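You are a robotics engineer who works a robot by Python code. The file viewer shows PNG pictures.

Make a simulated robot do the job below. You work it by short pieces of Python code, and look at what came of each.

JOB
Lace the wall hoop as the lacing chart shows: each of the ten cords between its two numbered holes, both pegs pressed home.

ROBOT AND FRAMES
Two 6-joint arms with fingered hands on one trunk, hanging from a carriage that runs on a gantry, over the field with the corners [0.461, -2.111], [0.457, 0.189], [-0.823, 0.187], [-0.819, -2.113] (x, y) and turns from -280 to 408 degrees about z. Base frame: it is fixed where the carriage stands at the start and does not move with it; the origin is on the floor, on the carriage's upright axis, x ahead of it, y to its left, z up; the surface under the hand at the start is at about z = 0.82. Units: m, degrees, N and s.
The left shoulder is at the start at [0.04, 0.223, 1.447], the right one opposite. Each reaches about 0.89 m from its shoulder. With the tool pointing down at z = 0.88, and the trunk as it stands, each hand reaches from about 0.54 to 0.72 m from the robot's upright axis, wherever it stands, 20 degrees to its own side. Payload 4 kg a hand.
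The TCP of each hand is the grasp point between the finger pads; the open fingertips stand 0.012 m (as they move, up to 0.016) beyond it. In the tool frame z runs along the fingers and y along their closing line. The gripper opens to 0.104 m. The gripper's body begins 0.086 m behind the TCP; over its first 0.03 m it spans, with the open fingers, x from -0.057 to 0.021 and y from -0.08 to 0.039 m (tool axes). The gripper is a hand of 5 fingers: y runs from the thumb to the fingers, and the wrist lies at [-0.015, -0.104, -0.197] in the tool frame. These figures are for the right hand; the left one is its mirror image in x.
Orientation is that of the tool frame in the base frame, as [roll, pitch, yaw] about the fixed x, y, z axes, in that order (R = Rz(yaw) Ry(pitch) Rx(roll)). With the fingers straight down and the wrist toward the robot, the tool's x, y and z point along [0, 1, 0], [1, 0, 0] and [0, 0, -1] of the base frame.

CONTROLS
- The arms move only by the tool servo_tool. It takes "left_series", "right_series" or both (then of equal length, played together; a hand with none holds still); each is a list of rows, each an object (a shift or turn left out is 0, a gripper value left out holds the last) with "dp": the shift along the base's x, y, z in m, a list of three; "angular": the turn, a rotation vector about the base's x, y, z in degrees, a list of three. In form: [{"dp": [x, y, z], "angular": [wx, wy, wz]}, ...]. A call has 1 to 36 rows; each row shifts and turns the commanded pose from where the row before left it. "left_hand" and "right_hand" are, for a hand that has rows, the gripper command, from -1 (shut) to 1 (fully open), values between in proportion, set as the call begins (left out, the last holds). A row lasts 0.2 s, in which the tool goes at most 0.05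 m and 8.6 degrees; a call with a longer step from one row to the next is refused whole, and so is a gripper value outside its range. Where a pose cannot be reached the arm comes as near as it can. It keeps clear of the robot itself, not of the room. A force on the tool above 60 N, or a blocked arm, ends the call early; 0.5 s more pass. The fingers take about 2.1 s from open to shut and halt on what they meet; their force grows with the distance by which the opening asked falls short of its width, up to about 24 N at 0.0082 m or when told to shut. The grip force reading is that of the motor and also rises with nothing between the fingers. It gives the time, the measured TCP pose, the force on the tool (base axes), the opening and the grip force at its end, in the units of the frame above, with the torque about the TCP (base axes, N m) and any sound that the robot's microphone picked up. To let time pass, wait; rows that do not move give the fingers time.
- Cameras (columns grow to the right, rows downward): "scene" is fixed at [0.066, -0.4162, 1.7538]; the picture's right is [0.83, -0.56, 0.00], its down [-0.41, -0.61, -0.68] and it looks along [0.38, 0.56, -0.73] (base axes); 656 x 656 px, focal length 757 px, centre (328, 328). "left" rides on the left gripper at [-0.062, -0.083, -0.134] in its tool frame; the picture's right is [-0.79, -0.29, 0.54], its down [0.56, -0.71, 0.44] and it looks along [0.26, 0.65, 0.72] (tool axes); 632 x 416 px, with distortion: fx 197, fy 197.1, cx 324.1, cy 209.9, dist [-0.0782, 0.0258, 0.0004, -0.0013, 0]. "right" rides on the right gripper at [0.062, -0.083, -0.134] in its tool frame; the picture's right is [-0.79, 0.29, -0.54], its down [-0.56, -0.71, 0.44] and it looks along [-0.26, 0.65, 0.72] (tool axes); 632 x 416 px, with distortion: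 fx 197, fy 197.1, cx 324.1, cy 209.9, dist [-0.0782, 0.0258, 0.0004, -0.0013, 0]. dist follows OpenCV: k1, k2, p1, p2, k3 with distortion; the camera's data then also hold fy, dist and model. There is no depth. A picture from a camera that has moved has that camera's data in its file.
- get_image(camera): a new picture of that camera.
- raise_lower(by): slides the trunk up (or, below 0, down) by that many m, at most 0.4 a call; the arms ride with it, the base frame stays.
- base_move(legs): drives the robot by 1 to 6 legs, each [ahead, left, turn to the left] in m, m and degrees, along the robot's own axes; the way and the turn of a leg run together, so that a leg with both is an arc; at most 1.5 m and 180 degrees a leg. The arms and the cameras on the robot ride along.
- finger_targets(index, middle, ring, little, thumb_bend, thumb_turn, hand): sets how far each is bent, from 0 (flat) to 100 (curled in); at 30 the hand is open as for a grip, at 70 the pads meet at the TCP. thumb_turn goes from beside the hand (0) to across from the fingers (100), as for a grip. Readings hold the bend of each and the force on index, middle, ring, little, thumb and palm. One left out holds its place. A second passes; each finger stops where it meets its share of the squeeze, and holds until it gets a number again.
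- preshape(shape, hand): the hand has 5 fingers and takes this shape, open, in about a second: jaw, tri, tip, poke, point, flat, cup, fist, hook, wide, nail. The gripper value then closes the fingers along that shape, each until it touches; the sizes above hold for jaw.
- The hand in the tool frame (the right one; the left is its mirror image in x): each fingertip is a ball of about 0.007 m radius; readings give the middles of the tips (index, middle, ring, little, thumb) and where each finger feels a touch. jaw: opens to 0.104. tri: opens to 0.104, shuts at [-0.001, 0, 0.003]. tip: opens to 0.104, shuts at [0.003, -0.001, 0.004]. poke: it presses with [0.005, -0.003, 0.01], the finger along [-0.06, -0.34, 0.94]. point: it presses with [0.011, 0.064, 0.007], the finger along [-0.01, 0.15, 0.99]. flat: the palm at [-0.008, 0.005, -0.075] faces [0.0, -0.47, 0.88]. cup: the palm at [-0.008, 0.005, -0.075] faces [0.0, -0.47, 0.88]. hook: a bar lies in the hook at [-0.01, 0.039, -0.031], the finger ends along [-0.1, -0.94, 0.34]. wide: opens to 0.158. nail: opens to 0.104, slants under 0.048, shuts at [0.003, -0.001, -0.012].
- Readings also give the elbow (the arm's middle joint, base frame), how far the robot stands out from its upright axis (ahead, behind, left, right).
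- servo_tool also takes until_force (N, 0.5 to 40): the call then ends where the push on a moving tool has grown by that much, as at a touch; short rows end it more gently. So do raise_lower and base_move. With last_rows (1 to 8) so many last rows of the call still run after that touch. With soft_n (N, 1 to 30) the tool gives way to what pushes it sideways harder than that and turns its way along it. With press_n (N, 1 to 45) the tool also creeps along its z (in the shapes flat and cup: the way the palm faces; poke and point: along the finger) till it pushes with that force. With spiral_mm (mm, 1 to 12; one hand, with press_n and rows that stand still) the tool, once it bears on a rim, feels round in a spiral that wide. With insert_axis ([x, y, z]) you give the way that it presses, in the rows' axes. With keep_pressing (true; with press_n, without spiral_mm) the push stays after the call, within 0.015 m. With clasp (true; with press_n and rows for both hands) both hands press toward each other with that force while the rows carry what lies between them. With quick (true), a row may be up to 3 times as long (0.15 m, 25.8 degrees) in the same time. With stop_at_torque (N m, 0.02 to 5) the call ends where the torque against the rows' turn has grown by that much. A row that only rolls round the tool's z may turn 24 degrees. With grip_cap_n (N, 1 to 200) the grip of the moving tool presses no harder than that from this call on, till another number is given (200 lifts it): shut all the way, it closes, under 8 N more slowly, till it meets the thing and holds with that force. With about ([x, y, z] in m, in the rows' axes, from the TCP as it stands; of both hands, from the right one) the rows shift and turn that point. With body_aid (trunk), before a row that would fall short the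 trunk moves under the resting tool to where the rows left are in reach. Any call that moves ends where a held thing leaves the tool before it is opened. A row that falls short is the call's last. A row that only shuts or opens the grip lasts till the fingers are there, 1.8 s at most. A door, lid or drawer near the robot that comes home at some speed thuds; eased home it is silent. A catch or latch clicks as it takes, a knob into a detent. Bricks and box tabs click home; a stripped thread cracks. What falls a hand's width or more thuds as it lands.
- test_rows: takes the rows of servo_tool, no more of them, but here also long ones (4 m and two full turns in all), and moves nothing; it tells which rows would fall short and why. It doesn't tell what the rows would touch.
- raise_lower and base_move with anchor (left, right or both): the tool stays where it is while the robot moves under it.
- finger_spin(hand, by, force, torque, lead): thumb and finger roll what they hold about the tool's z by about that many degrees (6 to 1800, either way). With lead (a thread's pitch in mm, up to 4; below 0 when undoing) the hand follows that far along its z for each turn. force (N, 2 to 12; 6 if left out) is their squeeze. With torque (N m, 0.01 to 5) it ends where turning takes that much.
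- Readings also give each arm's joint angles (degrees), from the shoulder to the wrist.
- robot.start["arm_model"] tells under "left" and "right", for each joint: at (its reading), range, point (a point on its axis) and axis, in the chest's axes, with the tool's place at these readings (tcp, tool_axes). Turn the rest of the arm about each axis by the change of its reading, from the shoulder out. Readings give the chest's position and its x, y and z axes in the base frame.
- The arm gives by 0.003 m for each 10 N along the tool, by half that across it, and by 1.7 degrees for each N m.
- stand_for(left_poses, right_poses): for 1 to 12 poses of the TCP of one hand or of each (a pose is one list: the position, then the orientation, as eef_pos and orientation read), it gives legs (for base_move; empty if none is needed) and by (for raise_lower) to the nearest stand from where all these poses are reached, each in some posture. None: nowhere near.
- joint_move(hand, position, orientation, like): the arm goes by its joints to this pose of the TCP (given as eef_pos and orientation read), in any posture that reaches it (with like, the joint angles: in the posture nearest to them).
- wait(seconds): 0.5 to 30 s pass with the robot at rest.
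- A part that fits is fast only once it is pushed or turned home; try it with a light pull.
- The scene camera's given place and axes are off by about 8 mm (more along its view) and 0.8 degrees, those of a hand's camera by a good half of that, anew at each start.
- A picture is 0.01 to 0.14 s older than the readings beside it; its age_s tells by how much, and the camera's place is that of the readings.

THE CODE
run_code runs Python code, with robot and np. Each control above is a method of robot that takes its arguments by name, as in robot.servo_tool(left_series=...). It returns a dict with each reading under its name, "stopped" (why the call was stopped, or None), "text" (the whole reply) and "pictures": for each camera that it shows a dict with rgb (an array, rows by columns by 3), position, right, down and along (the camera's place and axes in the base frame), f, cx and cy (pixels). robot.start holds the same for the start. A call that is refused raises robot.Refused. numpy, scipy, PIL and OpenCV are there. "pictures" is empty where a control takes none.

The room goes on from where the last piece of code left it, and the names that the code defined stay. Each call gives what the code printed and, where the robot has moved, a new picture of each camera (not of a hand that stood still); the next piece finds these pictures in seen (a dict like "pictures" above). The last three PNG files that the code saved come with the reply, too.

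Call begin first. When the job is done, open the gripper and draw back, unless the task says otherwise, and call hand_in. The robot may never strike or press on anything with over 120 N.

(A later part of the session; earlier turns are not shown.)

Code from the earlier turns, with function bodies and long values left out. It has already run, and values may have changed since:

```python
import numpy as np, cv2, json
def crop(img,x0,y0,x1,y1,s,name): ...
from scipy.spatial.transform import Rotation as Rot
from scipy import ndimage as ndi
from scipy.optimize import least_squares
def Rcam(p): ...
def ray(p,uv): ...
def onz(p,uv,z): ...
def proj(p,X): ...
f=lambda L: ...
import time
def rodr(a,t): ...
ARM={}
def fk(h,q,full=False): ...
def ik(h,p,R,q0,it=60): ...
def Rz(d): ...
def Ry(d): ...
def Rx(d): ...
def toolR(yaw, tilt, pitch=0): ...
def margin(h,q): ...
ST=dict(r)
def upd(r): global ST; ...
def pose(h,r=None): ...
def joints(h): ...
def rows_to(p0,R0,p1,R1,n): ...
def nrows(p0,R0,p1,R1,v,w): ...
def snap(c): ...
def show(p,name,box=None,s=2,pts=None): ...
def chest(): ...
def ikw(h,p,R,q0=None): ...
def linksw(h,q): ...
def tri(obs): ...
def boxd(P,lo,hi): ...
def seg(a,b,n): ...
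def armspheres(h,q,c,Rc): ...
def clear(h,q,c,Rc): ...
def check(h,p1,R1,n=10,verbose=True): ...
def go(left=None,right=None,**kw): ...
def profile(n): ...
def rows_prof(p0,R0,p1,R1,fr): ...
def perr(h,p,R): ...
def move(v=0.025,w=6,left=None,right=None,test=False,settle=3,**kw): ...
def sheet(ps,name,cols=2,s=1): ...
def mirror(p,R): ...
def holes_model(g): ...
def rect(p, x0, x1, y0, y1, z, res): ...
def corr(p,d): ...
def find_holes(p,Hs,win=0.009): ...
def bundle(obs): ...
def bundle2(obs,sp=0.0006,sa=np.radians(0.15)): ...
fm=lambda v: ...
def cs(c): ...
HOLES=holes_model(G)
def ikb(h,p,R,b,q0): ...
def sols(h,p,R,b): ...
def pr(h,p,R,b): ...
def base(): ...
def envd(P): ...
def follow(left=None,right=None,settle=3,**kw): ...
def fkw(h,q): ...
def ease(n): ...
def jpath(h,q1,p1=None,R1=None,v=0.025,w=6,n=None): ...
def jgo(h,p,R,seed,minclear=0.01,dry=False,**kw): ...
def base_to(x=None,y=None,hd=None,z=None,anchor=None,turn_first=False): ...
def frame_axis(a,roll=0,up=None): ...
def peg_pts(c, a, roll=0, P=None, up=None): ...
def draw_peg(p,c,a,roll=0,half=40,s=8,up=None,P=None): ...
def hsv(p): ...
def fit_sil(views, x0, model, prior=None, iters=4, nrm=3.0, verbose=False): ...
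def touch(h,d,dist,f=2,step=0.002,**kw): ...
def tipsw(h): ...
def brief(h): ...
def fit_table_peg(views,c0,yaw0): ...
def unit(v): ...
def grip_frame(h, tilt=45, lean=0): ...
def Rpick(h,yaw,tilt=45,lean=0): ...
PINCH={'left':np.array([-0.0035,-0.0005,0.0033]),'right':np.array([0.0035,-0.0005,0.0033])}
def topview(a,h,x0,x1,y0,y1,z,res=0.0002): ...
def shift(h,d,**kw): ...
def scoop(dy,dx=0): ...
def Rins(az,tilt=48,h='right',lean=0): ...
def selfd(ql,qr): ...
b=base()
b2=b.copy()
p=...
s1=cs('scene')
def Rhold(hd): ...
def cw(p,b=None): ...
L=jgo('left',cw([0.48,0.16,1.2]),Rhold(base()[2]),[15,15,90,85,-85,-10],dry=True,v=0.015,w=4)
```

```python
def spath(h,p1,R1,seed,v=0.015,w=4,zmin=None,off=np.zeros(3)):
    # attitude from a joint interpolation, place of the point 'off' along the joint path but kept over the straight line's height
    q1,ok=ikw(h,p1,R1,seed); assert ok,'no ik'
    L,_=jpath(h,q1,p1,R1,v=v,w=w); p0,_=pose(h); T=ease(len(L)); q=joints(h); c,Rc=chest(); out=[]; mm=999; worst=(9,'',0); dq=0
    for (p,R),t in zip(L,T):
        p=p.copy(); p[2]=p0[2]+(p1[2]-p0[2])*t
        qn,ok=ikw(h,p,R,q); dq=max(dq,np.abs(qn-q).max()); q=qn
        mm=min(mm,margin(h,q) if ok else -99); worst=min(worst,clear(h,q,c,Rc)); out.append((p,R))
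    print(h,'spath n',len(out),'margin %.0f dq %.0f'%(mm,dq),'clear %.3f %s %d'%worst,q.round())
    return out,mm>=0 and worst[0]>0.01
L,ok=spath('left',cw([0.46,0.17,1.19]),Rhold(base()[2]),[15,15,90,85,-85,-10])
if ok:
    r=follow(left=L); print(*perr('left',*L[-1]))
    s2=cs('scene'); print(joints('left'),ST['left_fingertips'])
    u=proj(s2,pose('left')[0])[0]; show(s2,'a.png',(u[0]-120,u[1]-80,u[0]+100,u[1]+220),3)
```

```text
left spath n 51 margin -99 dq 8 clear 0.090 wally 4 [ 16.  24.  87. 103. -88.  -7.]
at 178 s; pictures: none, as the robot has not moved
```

```python
def opath(h,p1,R1,seed,zlo=None,v=0.015,w=4,K=8,minclear=0.03,extra=None,verbose=True):
    # joint path through K knots, bent so that the TCP keeps over zlo and the arm keeps clear
    q1,ok=ikw(h,p1,R1,seed); assert ok,'no ik'
    q0=joints(h); c,Rc=chest(); A=ARM[h]; p0,_=pose(h)
    zl=np.linspace(p0[2],p1[2],K+2)[1:-1] if zlo is None else np.full(K,zlo)
    def res(x):
        Q=np.vstack([q0,x.reshape(K,6),q1]); r=[(np.diff(Q,2,axis=0)/10).ravel(),(np.diff(Q,axis=0)/100).ravel()]
        for q,z in zip(Q[1:-1],zl):
            p,R=fkw(h,q); r.append([max(0,z-p[2])*200,max(0,minclear-clear(h,q,c,Rc)[0])*200]+(extra(q,p,R) if extra else []))
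        return np.concatenate(r)
    lo=np.tile(A['rng'][:,0]+3,K);hi=np.tile(A['rng'][:,1]-3,K)
    x0=np.clip(np.linspace(q0,q1,K+2)[1:-1].ravel(),lo+.01,hi-.01)
    s=least_squares(res,x0,bounds=(lo,hi),max_nfev=25)
    from scipy.interpolate import CubicSpline
    sp=CubicSpline(np.linspace(0,1,K+2),np.vstack([q0,s.x.reshape(K,6),q1]),bc_type='natural')
    ts=np.linspace(0,1,81); D=[fkw(h,sp(t)) for t in ts]
    cost=np.r_[0,np.cumsum([max(np.linalg.norm(a[0]-b[0])/v,np.degrees(Rot.from_matrix(a[1]@b[1].T).magnitude())/w,np.abs(sp(t2)-sp(t1)).max()/10) for a,b,t1,t2 in zip(D,D[1:],ts,ts[1:])])]
    n=max(3,int(np.ceil(cost[-1]))); e0=p0-D[0][0]; e1=np.array(p1)-D[-1][0]; L=[]; worst=(9,'',0); mm=999
    for f in ease(n):
        t=np.interp(f*cost[-1],cost,ts); q=sp(t); p,R=fkw(h,q); L.append((p+e0*(1-t)+e1*t,R)); worst=min(worst,clear(h,q,c,Rc)); mm=min(mm,margin(h,q))
    L[-1]=(np.array(p1,float),R1); P=np.array([l[0] for l in L])
    if verbose: print(h,'opath n',len(L),'margin %.0f'%mm,'clear %.3f %s %d'%worst,'zmin %.3f'%P[:,2].min(),'x %.2f..%.2f'%(P[:,0].min(),P[:,0].max()),q1.round())
    return L,mm>=-1 and worst[0]>0.005
t0=time.time()
L,ok=opath('left',cw([0.46,0.17,1.19]),Rhold(base()[2]),[15,15,90,85,-85,-10]); print(time.time()-t0,np.array([l[0] for l in L])[::5])
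if ok:
    r=follow(left=L); print(*perr('left',*L[-1]))
    s2=cs('scene'); print(joints('left'),ST['left_fingertips'])
    u=proj(s2,pose('left')[0])[0]; show(s2,'a.png',(u[0]-120,u[1]-80,u[0]+100,u[1]+220),3)
```

```text
left opath n 42 margin 18 clear 0.101 chart 10 zmin 1.126 x 0.56..0.65 [ 16.  24.  87. 103. -88.  -7.]
6.419045925140381 [[0.5561 0.4654 1.1265]
 [0.6063 0.4136 1.1354]
 [0.6372 0.3607 1.1439]
 [0.6511 0.3077 1.1522]
 [0.6511 0.2553 1.16  ]
 [0.64   0.2047 1.1677]
 [0.6203 0.1577 1.1752]
 [0.5951 0.1154 1.1827]
 [0.5702 0.0812 1.1895]]
[-0.0002  0.0001  0.0005] [-0.38   -0.0904  0.1557]
[ 16.   23.6  87.  103.4 -88.   -6.6] [[-0.0057, 0.0032, -0.0122], [0.0094, -0.0025, -0.0567], [0.0269, -0.0049, -0.0637], [0.043, -0.0076, -0.0694], [0.0007, -0.0083, -0.0131]]
at 191 s; pictures: scene, left, a.png
```

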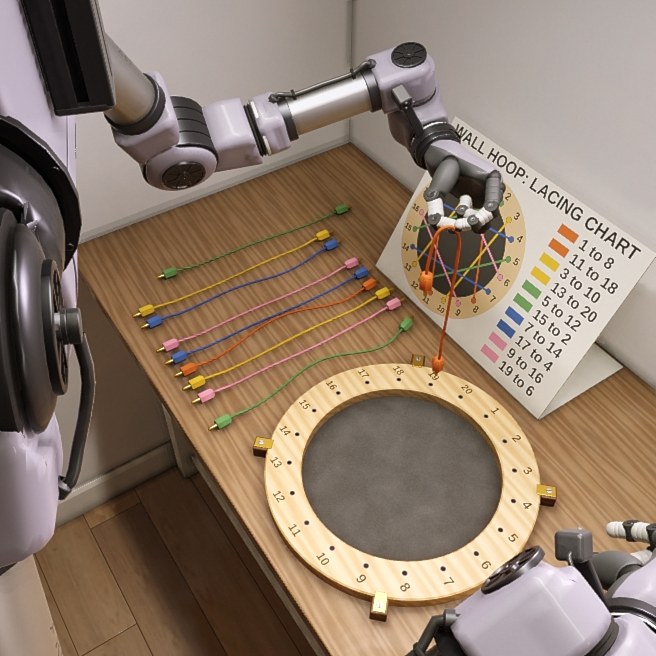

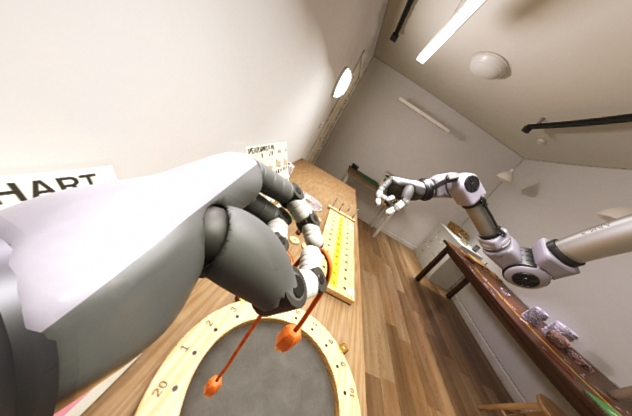

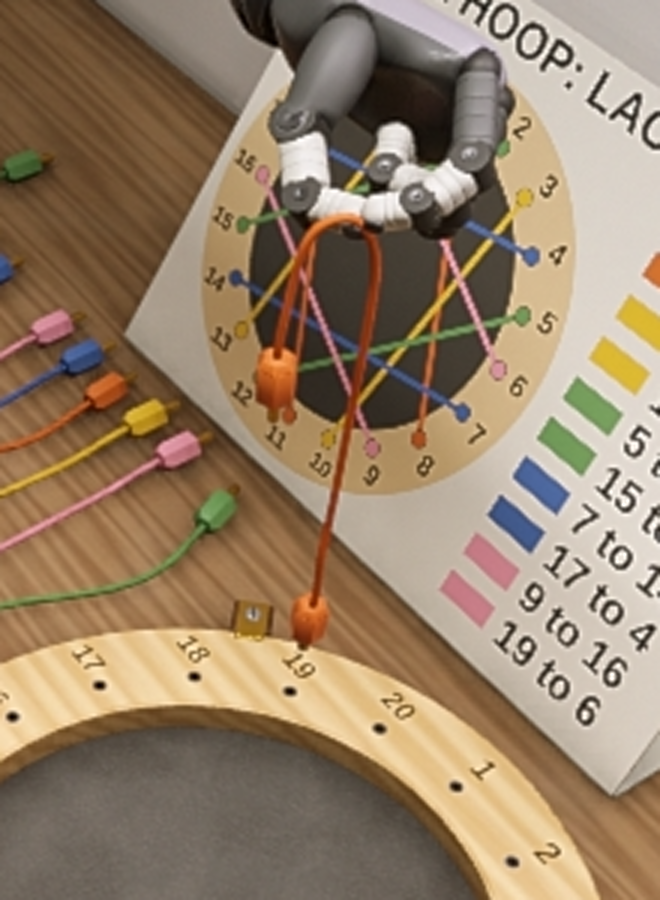

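```python
print(base_to(0.08,0.03,0,None))
R=Rins(35); p=cw([0.40,-0.2,1.06])
q,ok=ikw('right',p,R,[5,15,70,-100,75,15]); print(q,ok,clear('right',q,*chest()))
like=[float(a) for a in np.insert(q,2,0)]
r=upd(robot.joint_move(hand='right',position=[float(a) for a in p],orientation=[float(a) for a in Rot.from_matrix(R).as_euler('xyz',degrees=True)],like=like))
print(r['text'])
```

```text
[0.0808 0.0308 0.5    1.5343]
[ -6.7039  25.3646  83.4988 -87.3274  75.7868  30.6068] True (0.20861715245919568, 'board', 16)
t: 198.2
left_eef_pos: [0.5395, 0.2013, 1.1911]
left_orientation: [152.0, 67.7, 29.2]
left_contact_force: [-0.4, 0.4, 0.2]
left_moment: [0.02, 0.0, -0.01]
left_grip_width: 0.0
left_gripper_force: 4.9
left_shape: nail
left_bend: [76.0, 99.0, 100.0, 100.0, 55.0, 100.0]
left_finger forces: [0.1, 0.1, 0.0, 0.1, 0.0, 0.1]
left_fingertips: [[-0.0057, 0.0032, -0.0122], [0.0094, -0.0025, -0.0567], [0.0269, -0.0049, -0.0637], [0.043, -0.0076, -0.0694], [0.0007, -0.0083, -0.0131]]
left_joint angles: [16.0, 23.6, 0.0, 87.0, 103.4, -88.0, -6.6]
left_elbow: [0.2328, 0.3902, 1.2413]
right_eef_pos: [0.4827, -0.1648, 1.0591]
right_orientation: [164.2, 45.4, -164.0]
right_contact_force: [-0.1, 1.0, -0.1]
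right_moment: [-0.02, 0.0, -0.02]
right_grip_width: 0.0194
right_gripper_force: 0.1
right_shape: tip
right_bend: [63.0, 93.0, 95.0, 96.0, 63.0, 100.0]
right_finger forces: [0.1, 0.1, 0.1, 0.1, 0.0, 0.0]
right_fingertips: [[0.0071, 0.0159, 0.0036], [-0.0094, -0.0032, -0.0472], [-0.0261, -0.0064, -0.0557], [-0.0419, -0.0091, -0.0615], [0.0004, -0.0201, 0.0026]]
right_joint angles: [-6.9, 25.2, 0.0, 83.6, -87.4, 75.7, 30.6]
right_elbow: [0.1158, -0.3384, 1.2193]
trunk travel left (down, up): [-0.788, 0.012]
robot x, y, heading: [0.0808, 0.0309, 0.6]
stands out: [0.545, 0.094, 0.433, 0.446]
chest position: [0.0802, 0.0297, 1.5343]
chest axes: [[1.0, 0.0063, -0.0001], [-0.0063, 1.0, 0.0], [0.0001, 0.0, 1.0]]
at 198 s; pictures: scene, right, left
```

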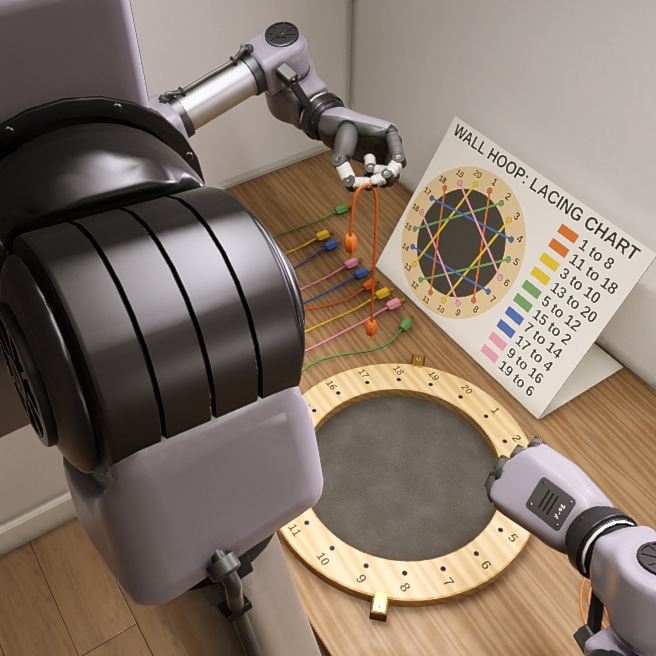

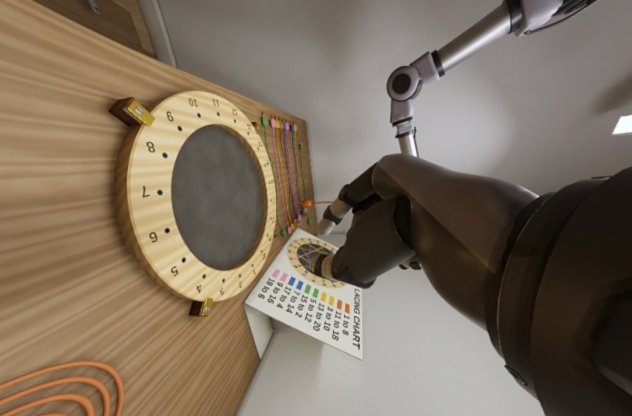

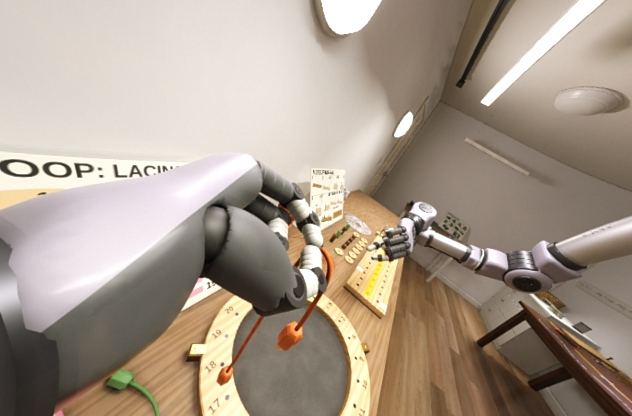

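```python
r=upd(robot.raise_lower(by=-0.09,anchor='left')); print(base(),pose('left')[0],pose('right')[0])
go(right=(cw([0.36,-0.14,0.95]),Rins(35)))
L,ok=opath('left',cw([0.45,0.03,1.18]),Rhold(base()[2]),joints('left'),K=3,v=0.01)
assert ok
r=follow(left=L); print(*perr('left',*L[-1]),joints('left'),joints('right'))
r=upd(robot.wait(seconds=3))
V=[{c:cs(c) for c in ['left','right','scene']} for i in range(2)]
pl=pose('left')[0]
ims=[]
for v in V:
    for c in v:
        u=proj(v[c],pl-[0,0,0.17])[0]; ims.append(show(v[c],None,(u[0]-100,u[1]-100,u[0]+100,u[1]+100),3))
sheet(ims,'a.png',3)
```

```text
[0.0808 0.0309 0.6    1.447 ] [0.5383 0.2004 1.1906] [ 0.4821 -0.1656  0.9697]
left opath n 16 margin 12 clear 0.193 chart 15 zmin 1.180 x 0.53..0.54 [ 15.   4. 108.  83. -89.  13.]
[ 0.      0.001  -0.0008] [-0.0928 -0.3191 -0.2148] [ 15.    4.2 107.9  83.2 -89.3  12.9] [-13.2  17.6  89.3 -94.9  72.9  30.5]
at 209 s; pictures: scene, right, left, a.png
```

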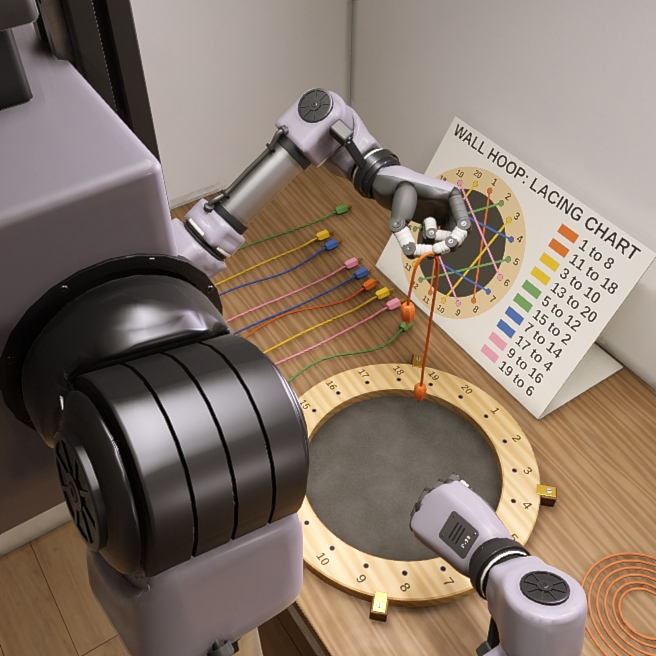

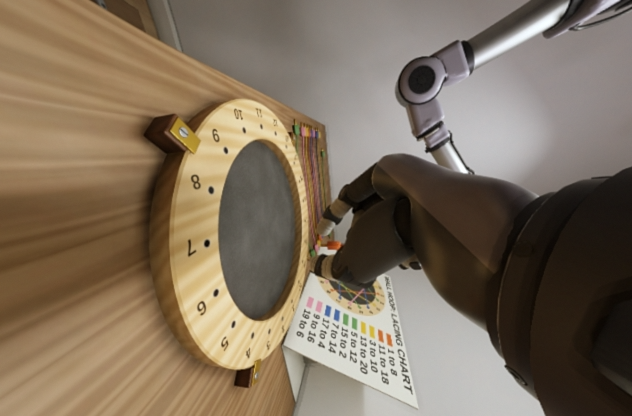

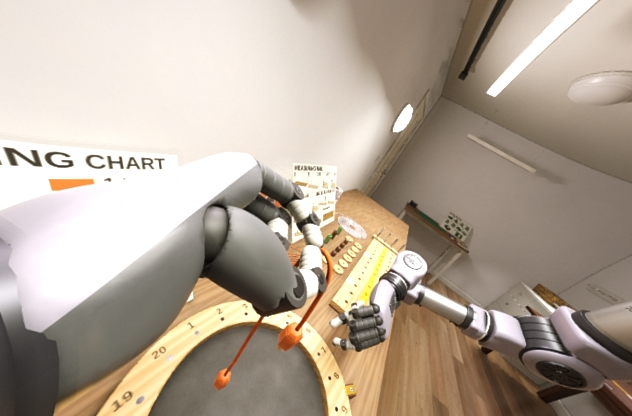

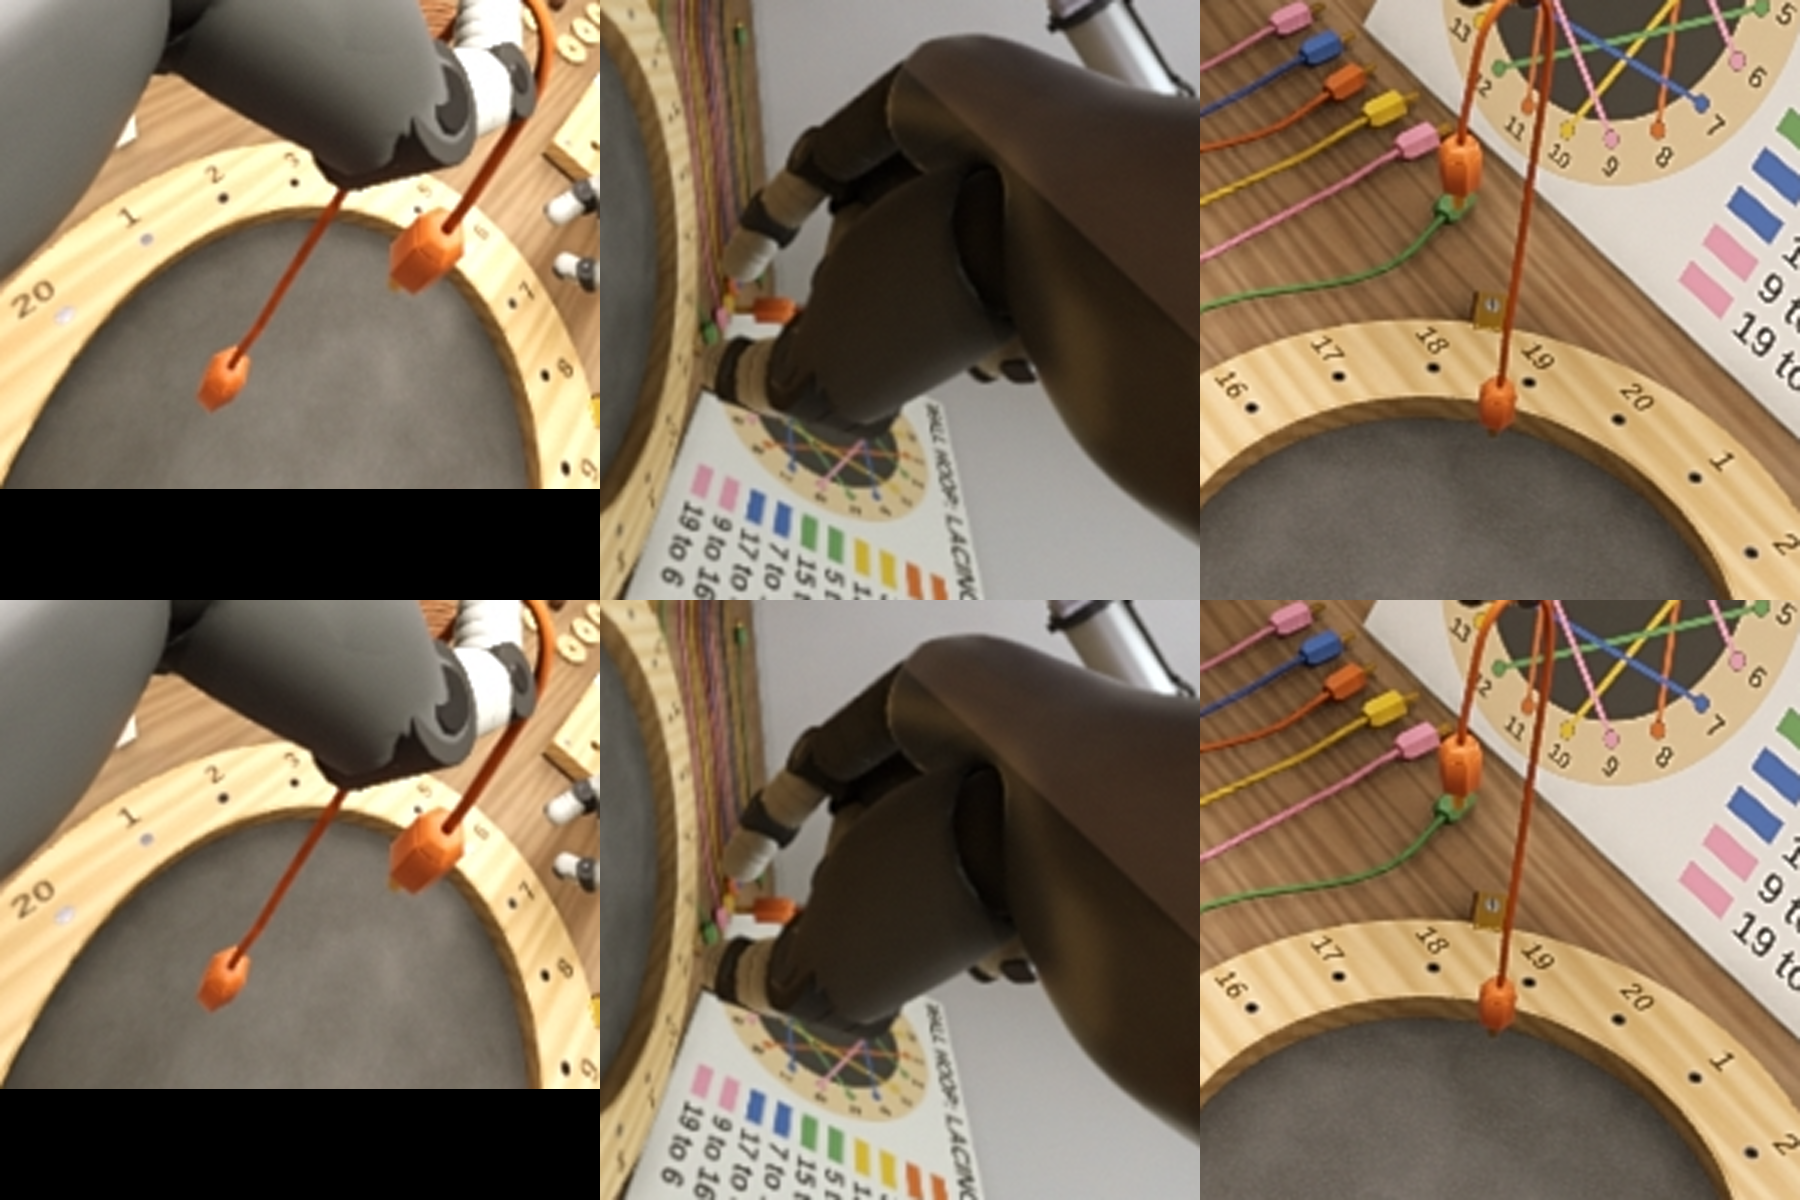

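```python
HUE={'orange':(4,14,140),'yellow':(21,32,130),'green':(40,75,60),'blue':(100,120,70),'pink':(160,180,40)}
def cmask(p,col):
    h=hsv(p); lo,hi,s=HUE[col]
    m=(h[...,0]>=lo)&(h[...,0]<=hi)
    if col=='pink': m|=(h[...,0]<=2)
    return m&(h[...,1]>=s)&(h[...,2]>(35 if col!='pink' else 60))
def pxscale(p,X):
    u=proj(p,X)[0]; d=unit(X-p['position']); e1,e2,_=frame_axis(d)
    return float(np.sqrt(abs(np.linalg.det(proj(p,X+0.001*np.array([e1,e2]))-u))))
def blob(p,col,X,maxd=0.03):
    X=np.array(X,float); u=proj(p,X)[0]; sc=pxscale(p,X); m=cmask(p,col).astype(np.uint8)
    m=cv2.morphologyEx(m,cv2.MORPH_CLOSE,np.ones((2,2),np.uint8),anchor=(0,0)) if False else ndi.binary_fill_holes(m).astype(np.uint8)
    k=max(3,int(round(sc*8))|1); m=cv2.morphologyEx(m,cv2.MORPH_OPEN,cv2.getStructuringElement(cv2.MORPH_ELLIPSE,(k,k)))
    lb,n=ndi.label(m); best=None
    for i in range(1,n+1):
        I,J=np.nonzero(lb==i); c=np.array([J.mean(),I.mean()]); d=np.linalg.norm(c-u)/sc/1000; ar=len(I)/sc**2
        if d<maxd and 100<ar<800 and (best is None or d<best[1]): best=(c,d,ar)
    return best
def locate(views,col,X,maxd=0.03,verbose=True):
    o=[(p,blob(p,col,X,maxd)) for p in views]
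    if verbose: print([(p['cam'],None if b is None else (b[0].round(1).tolist(),round(b[2]))) for p,b in o])
    o=[(p,b[0]) for p,b in o if b is not None]
    if len(o)<2: return None,None
    X,e=tri(o)
    if verbose: print('  ->',X,e)
    return X,e
for v in V:
    B,_=locate(list(v.values()),'orange',tri([(v['left'],(223,379)),(v['scene'],(420,391))])[0])
    A_,_=locate([v['left'],v['scene']],'orange',tri([(v['left'],(290,337)),(v['scene'],(408,312))])[0])
    print(B-pl,A_-pl)
```

```text
[('left', ([221.9, 378.9], 292)), ('right', ([333.9, 244.9], 407)), ('scene', ([419.7, 391.5], 406))]
  -> [0.5389 0.0714 0.9293] [1.0, 0.9, 1.0]
[('left', ([287.4, 338.9], 233)), ('scene', ([407.3, 310.9], 499))]
  -> [0.5071 0.0798 1.0979] [1.0, 0.7]
[ 0.0083  0.0047 -0.2499] [-0.0235  0.0131 -0.0813]
[('left', ([222.0, 378.8], 294)), ('right', ([333.7, 244.7], 410)), ('scene', ([419.6, 391.5], 412))]
  -> [0.5388 0.0714 0.9291] [1.1, 0.9, 0.9]
[('left', ([287.6, 338.4], 246)), ('scene', ([407.2, 310.9], 504))]
  -> [0.507  0.0796 1.0981] [0.7, 0.5]
[ 0.0082  0.0047 -0.2501] [-0.0236  0.0129 -0.0811]
at 209 s; pictures: none, as the robot has not moved
```

```python
def pinchw(h='right'):
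    t,R=pose(h); return t+R@PINCH[h]
def rto(X,R,**kw): return go(right=(np.array(X)-R@PINCH['right'],R),**kw)
def views(cams=('left','right','scene')): return [cs(c) for c in cams]
def around(vs,X,name,half=50,s=5,pts=None):
    ims=[]
    for p in vs:
        u=proj(p,X)[0]; ims.append(show(p,None,(u[0]-half,u[1]-half,u[0]+half,u[1]+half),s,None if pts is None else proj(p,pts)))
    sheet(ims,name,min(3,len(ims)))
shift('left',[0,-0.022,0],v=0.004); B=B+[0,-0.022,0]
AZ=35; fw=Rz(AZ)@[1,0,0]; R=Rins(AZ)
rto(B-0.045*fw,R,right_hand=-0.36,v=0.015)
r=upd(robot.wait(seconds=1.5))
vs=views(); B,e=locate(vs,'orange',B); print(joints('right'),joints('left'),ST['right_fingertips'])
around(vs,B,'a.png',60,5,B)
```

```text
[('left', ([223.3, 376.5], 290)), ('right', None), ('scene', None)]
[  -2.4   -1.9   79.3 -114.7   72.7   31.4] [ 15.1  -0.5 108.   78.4 -90.6  13.1] [[0.0083, 0.0228, 0.0038], [-0.0094, -0.0032, -0.0472], [-0.0261, -0.0064, -0.0557], [-0.0419, -0.0091, -0.0615], [0.0007, -0.0251, 0.003]]
Traceback (most recent call last):
  File "code39", line 16, in <module>
    around(vs,B,'a.png',60,5,B)
    ~~~~~~^^^^^^^^^^^^^^^^^^^^^
  File "code39", line 9, in around
    u=proj(p,X)[0]; ims.append(show(p,None,(u[0]-half,u[1]-half,u[0]+half,u[1]+half),s,None if pts is None else proj(p,pts)))
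      ~~~~^^^^^
  File "code2", line 20, in proj
    X=np.atleast_2d(X); c=(X-p['position'])@Rcam(p)
                           ~^~~~~~~~~~~~~~
TypeError: unsupported operand type(s) for -: 'NoneType' and 'float'
at 216 s; pictures: scene, right, left
```

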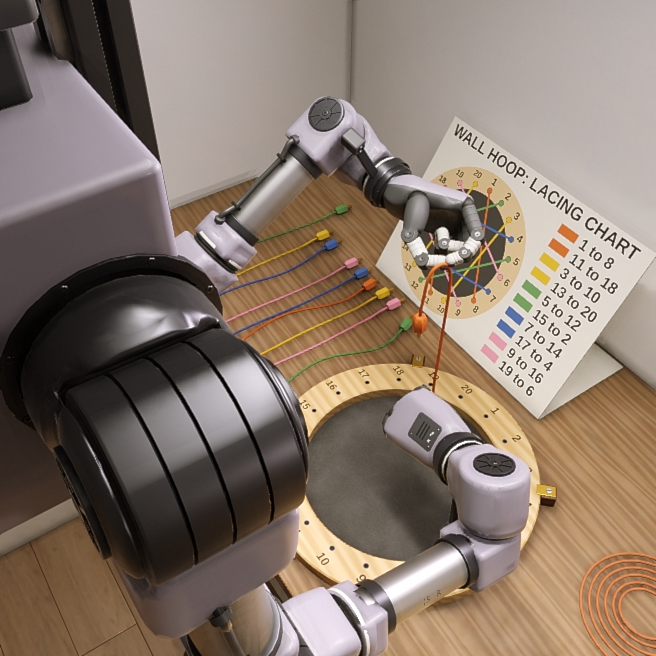

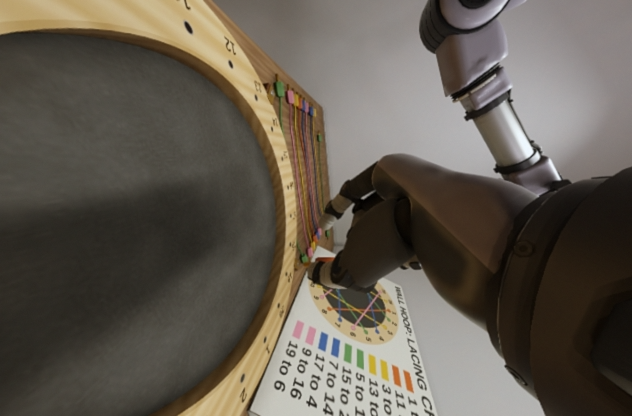

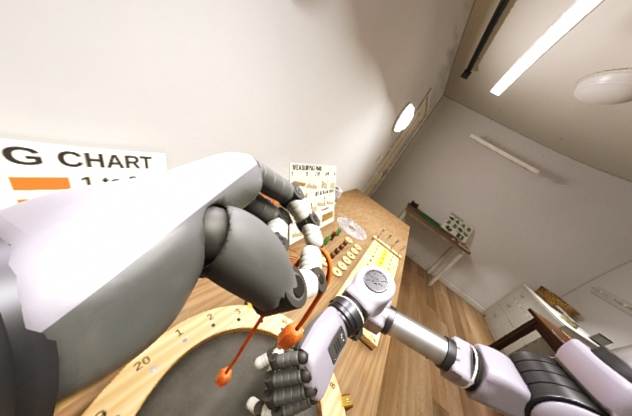

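```python
B=onz(vs[0],[223.3,376.5],0.929)[0]; print(B)
rto(B-0.024*(Rz(20)@fw),R,v=0.008)
r=upd(robot.wait(seconds=1.0))
vs=views(('left','right')); B2,e=locate(vs,'orange',B); print(pinchw(),tipsw('right')[[0,4]])
around(vs,B,'a.png',60,7,np.vstack([B,tipsw('right')[[0,4]]]))
```

```text
[0.5409 0.0473 0.929 ]
[('left', ([223.4, 376.5], 301)), ('right', ([322.1, 246.7], 372))]
  -> [0.5399 0.0474 0.9279] [1.0, 1.2]
[0.5269 0.0296 0.9311] [[0.5134 0.0492 0.9317]
 [0.5397 0.0085 0.9286]]
at 219 s; pictures: scene, right, a.png
```

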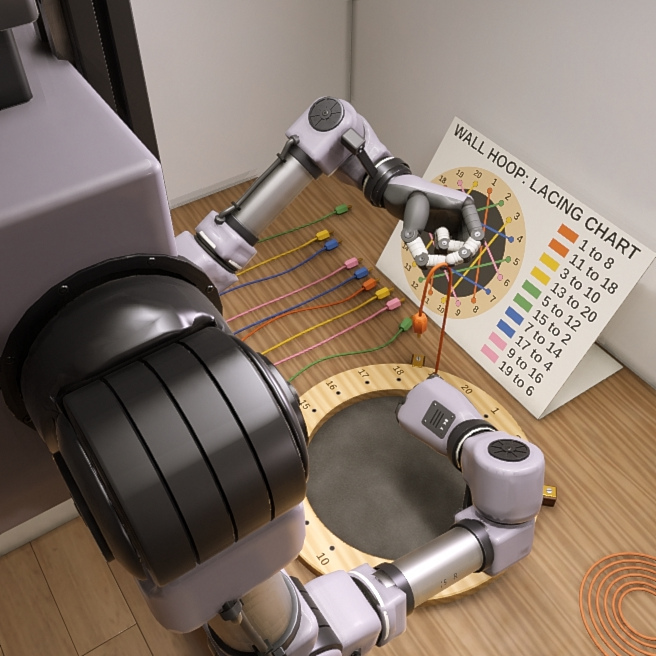

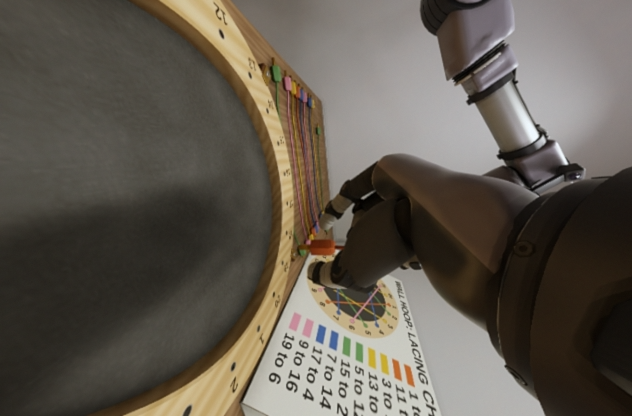

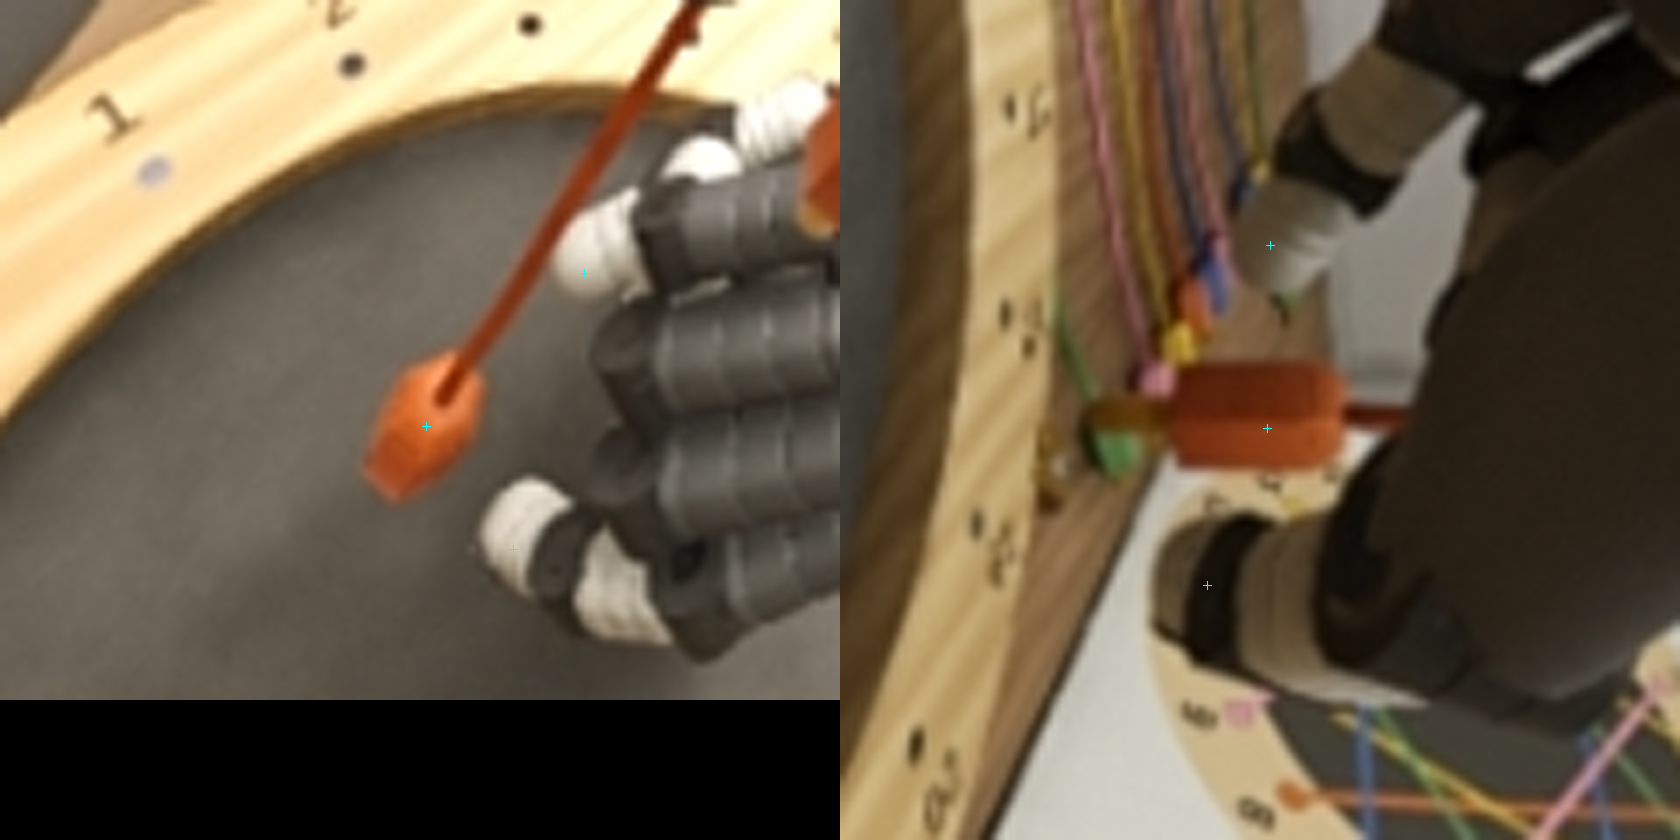

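```python
def refine(p,win=0.007,sp=0.002,sa=0.5,skip=(),verbose=True):
    o=find_holes(p,HOLES,win); o={k:v for k,v in o.items() if k+1 not in skip}
    if len(o)<3:
        if verbose: print('few holes',len(o))
        return p
    f=lambda d:np.r_[(proj(corr(p,d),HOLES[list(o)])-np.array(list(o.values()))).ravel()/0.25,d/np.r_[[sp]*3,[np.radians(sa)]*3]]
    s=least_squares(f,np.zeros(6),loss='cauchy',x_scale='jac'); q=corr(p,s.x)
    if verbose: print(p['cam'],'holes',[k+1 for k in o],'shift',((q['position']-p['position'])*1000).round(1),np.degrees(s.x[3:]).round(2),'rms %.2f'%(np.sqrt(np.mean(s.fun[:-6]**2))*.25))
    return q
l2=refine(vs[0])
u=proj(vs[0],B)[0]; o=np.array([int(u[0]-60),int(u[1]-60)])
px=lambda a:o+(np.array(a)+.5)/7-.5
for cam in (vs[0],l2):
    print(onz(cam,[px((523,522)),px((597,250)),(223.4,376.5)],0.930))
print(tipsw('right')[[0,4]])
for v in V:
    refine(v['left']);refine(v['right']);refine(v['scene'])
```

```text
left holes [1, 2, 3, 5, 8, 20] shift [-0.4  0.2 -0.8] [-0.06 -0.2   0.01] rms 0.34
[[0.5152 0.0449 0.93  ]
 [0.5409 0.0042 0.93  ]
 [0.5407 0.0477 0.93  ]]
[[0.5151 0.0466 0.93  ]
 [0.5408 0.0061 0.93  ]
 [0.5405 0.0494 0.93  ]]
[[0.5134 0.0492 0.9317]
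 [0.5397 0.0085 0.9286]]
left holes [1, 2, 3, 5, 6, 7, 8, 9, 19] shift [0.6 0.9 0.4] [-0.13 -0.08 -0.02] rms 1.06
right holes [3, 4, 5, 6, 7, 8, 9, 10, 11, 12] shift [ 1.6 -1.7 -1.8] [-0.03  0.07 -0.02] rms 0.06
scene holes [1, 2, 3, 4, 7, 8, 9, 10, 11, 15, 16, 17, 18, 19, 20] shift [-0.   0.1 -0. ] [-0.  0.  0.] rms 0.02
left holes [1, 2, 3, 5, 6, 7, 8, 9, 19] shift [0.6 0.8 0.4] [-0.13 -0.08 -0.02] rms 1.05
right holes [3, 4, 5, 6, 7, 8, 9, 10, 11, 12] shift [ 1.6 -1.7 -1.8] [-0.03  0.07 -0.02] rms 0.05
scene holes [1, 2, 3, 4, 7, 8, 9, 10, 11, 15, 16, 17, 18, 19, 20] shift [-0.   0.1 -0. ] [-0.  0.  0.] rms 0.02
at 219 s; pictures: none, as the robot has not moved
```

```python
def shifted(p,d):
    q=dict(p); q['position']=p['position']+d; return q
OFFR=np.array([0.0015,-0.002,-0.0018])
B2,e=locate([l2,shifted(vs[1],OFFR)],'orange',B); d=B2-(pinchw()+OFFR); print(d)
shift('right',d+[0,0,0.0005],v=0.005)
r=upd(robot.wait(seconds=1.0))
vs=views(('left','right')); l2=refine(vs[0]); r2=shifted(vs[1],OFFR); B3,e=locate([l2,r2],'orange',B2); print(pinchw()+OFFR,joints('right'))
around([l2,r2],B2,'a.png',50,8,np.vstack([B2,tipsw('right')[[0,4]]+OFFR]))
```

```text
[('left', ([223.4, 376.5], 304)), ('right', ([322.1, 246.7], 377))]
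  -> [0.5411 0.0475 0.9254] [0.1, 0.2]
[ 0.0127  0.02   -0.0039]
left holes [1, 2, 3, 4, 5, 7, 8] shift [-0.2  0.3 -0.7] [-0.09 -0.17  0.  ] rms 0.66
[('left', ([216.1, 377.0], 309)), ('right', ([323.5, 247.6], 339))]
  -> [0.5478 0.0544 0.9266] [0.5, 0.6]
[0.5392 0.0465 0.9254] [   4.1   -4.6   71.2 -116.9   71.1   30.4]
at 222 s; pictures: scene, right, a.png
```

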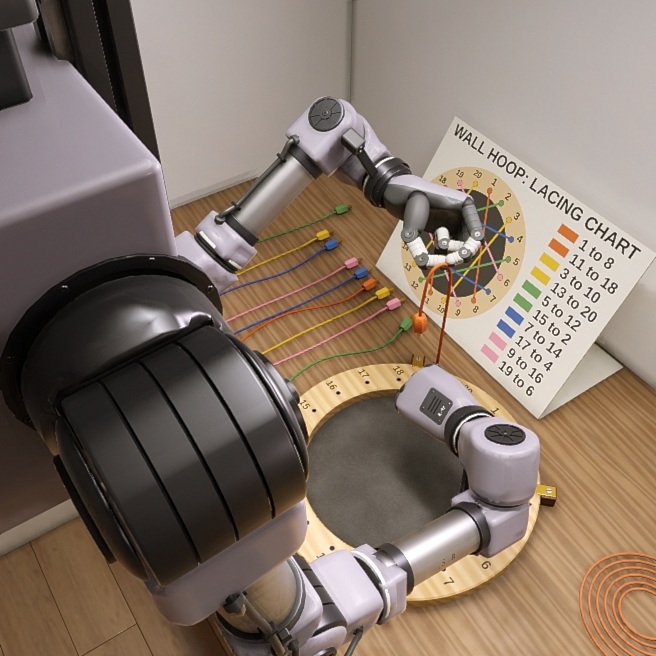

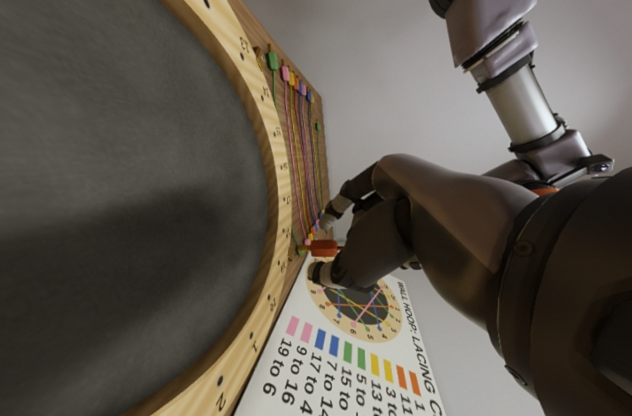

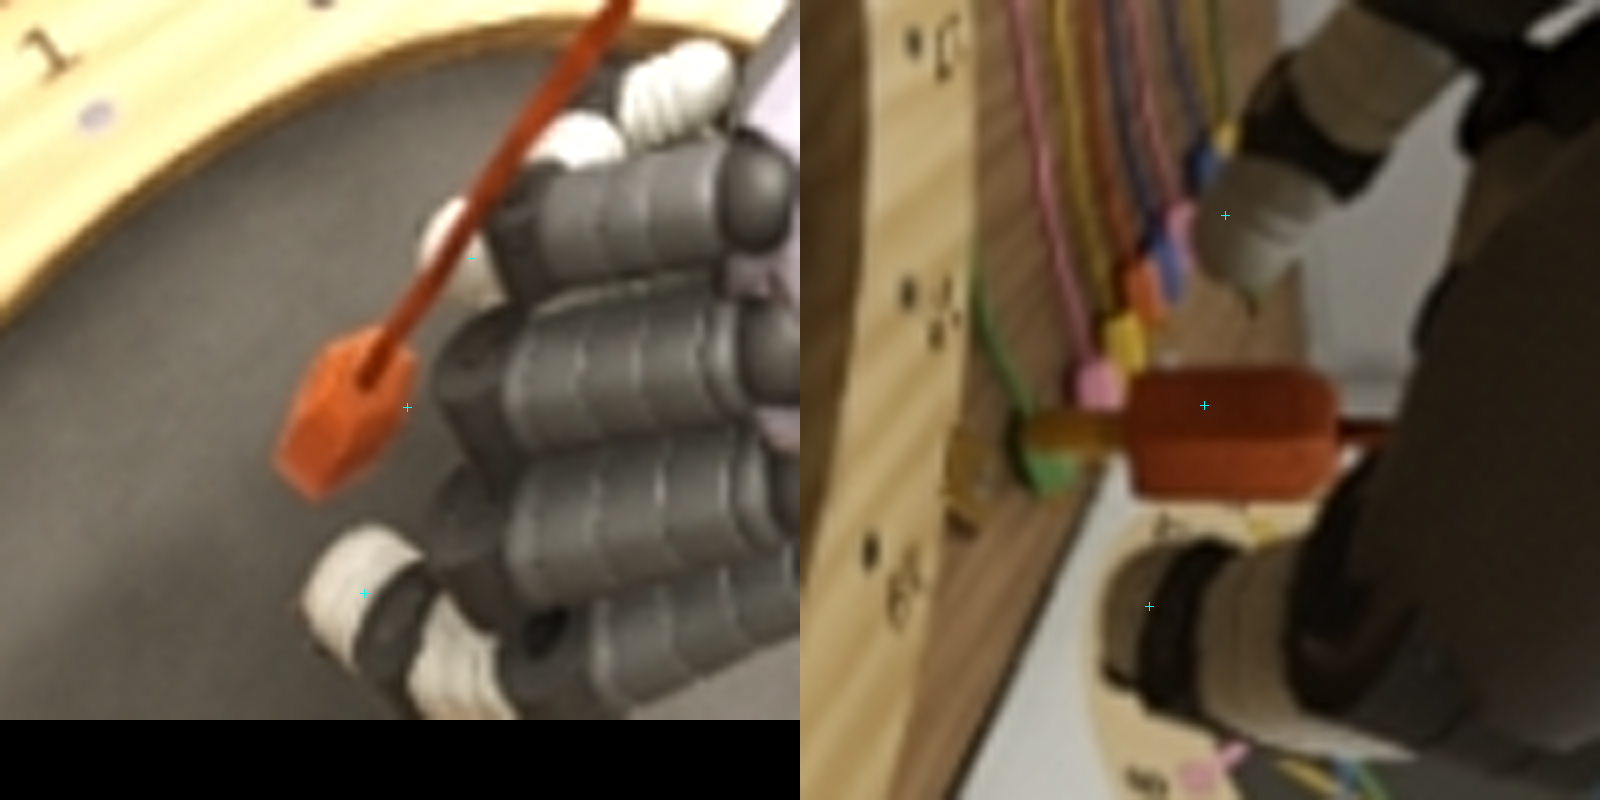

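```python
shift('right',-0.05*fw,v=0.006)
r=upd(robot.preshape(shape='jaw',hand='right'))
PINCH['right']=np.array([-0.001,-0.001,0.003])
def Rjaw(az,tilt=45): return toolR(az+90,-tilt)
R=Rjaw(AZ,45)
rto(B2-OFFR-0.026*(Rz(20)@fw)+[0,0,0.002],R,right_hand=-0.36,v=0.008,w=3)
r=upd(robot.wait(seconds=2.0)); print(ST['right_fingertips'],joints('right'))
vs=views(('left','right')); l2=refine(vs[0]); r1=refine(vs[1]); r2=shifted(vs[1],OFFR); B3,e=locate([l2,r2],'orange',B2); print(pinchw()+OFFR)
around([l2,r2],B2,'a.png',50,8,np.vstack([B2,tipsw('right')+OFFR]))
```

```text
[[0.0081, 0.0233, 0.0039], [-0.0104, 0.0237, 0.0041], [-0.028, 0.0243, -0.0002], [-0.0481, 0.0247, -0.0123], [0.0001, -0.0238, 0.004]] [   2.8   -3.3   78.7 -126.9   77.6   28.8]
left holes [1, 2, 3, 8] shift [-0.   0.1 -0.6] [-0.12 -0.18  0.02] rms 0.04
right holes [1, 2, 3, 11, 12, 13, 14, 15, 16, 17, 18, 19, 20] shift [ 1.  -3.1 -1.2] [-0.03  0.08 -0.01] rms 0.09
[('left', ([219.6, 380.2], 111)), ('right', ([326.7, 252.4], 334))]
  -> [0.542  0.0519 0.9221] [0.4, 0.5]
[0.527  0.0263 0.9267]
at 231 s; pictures: scene, right, a.png
```

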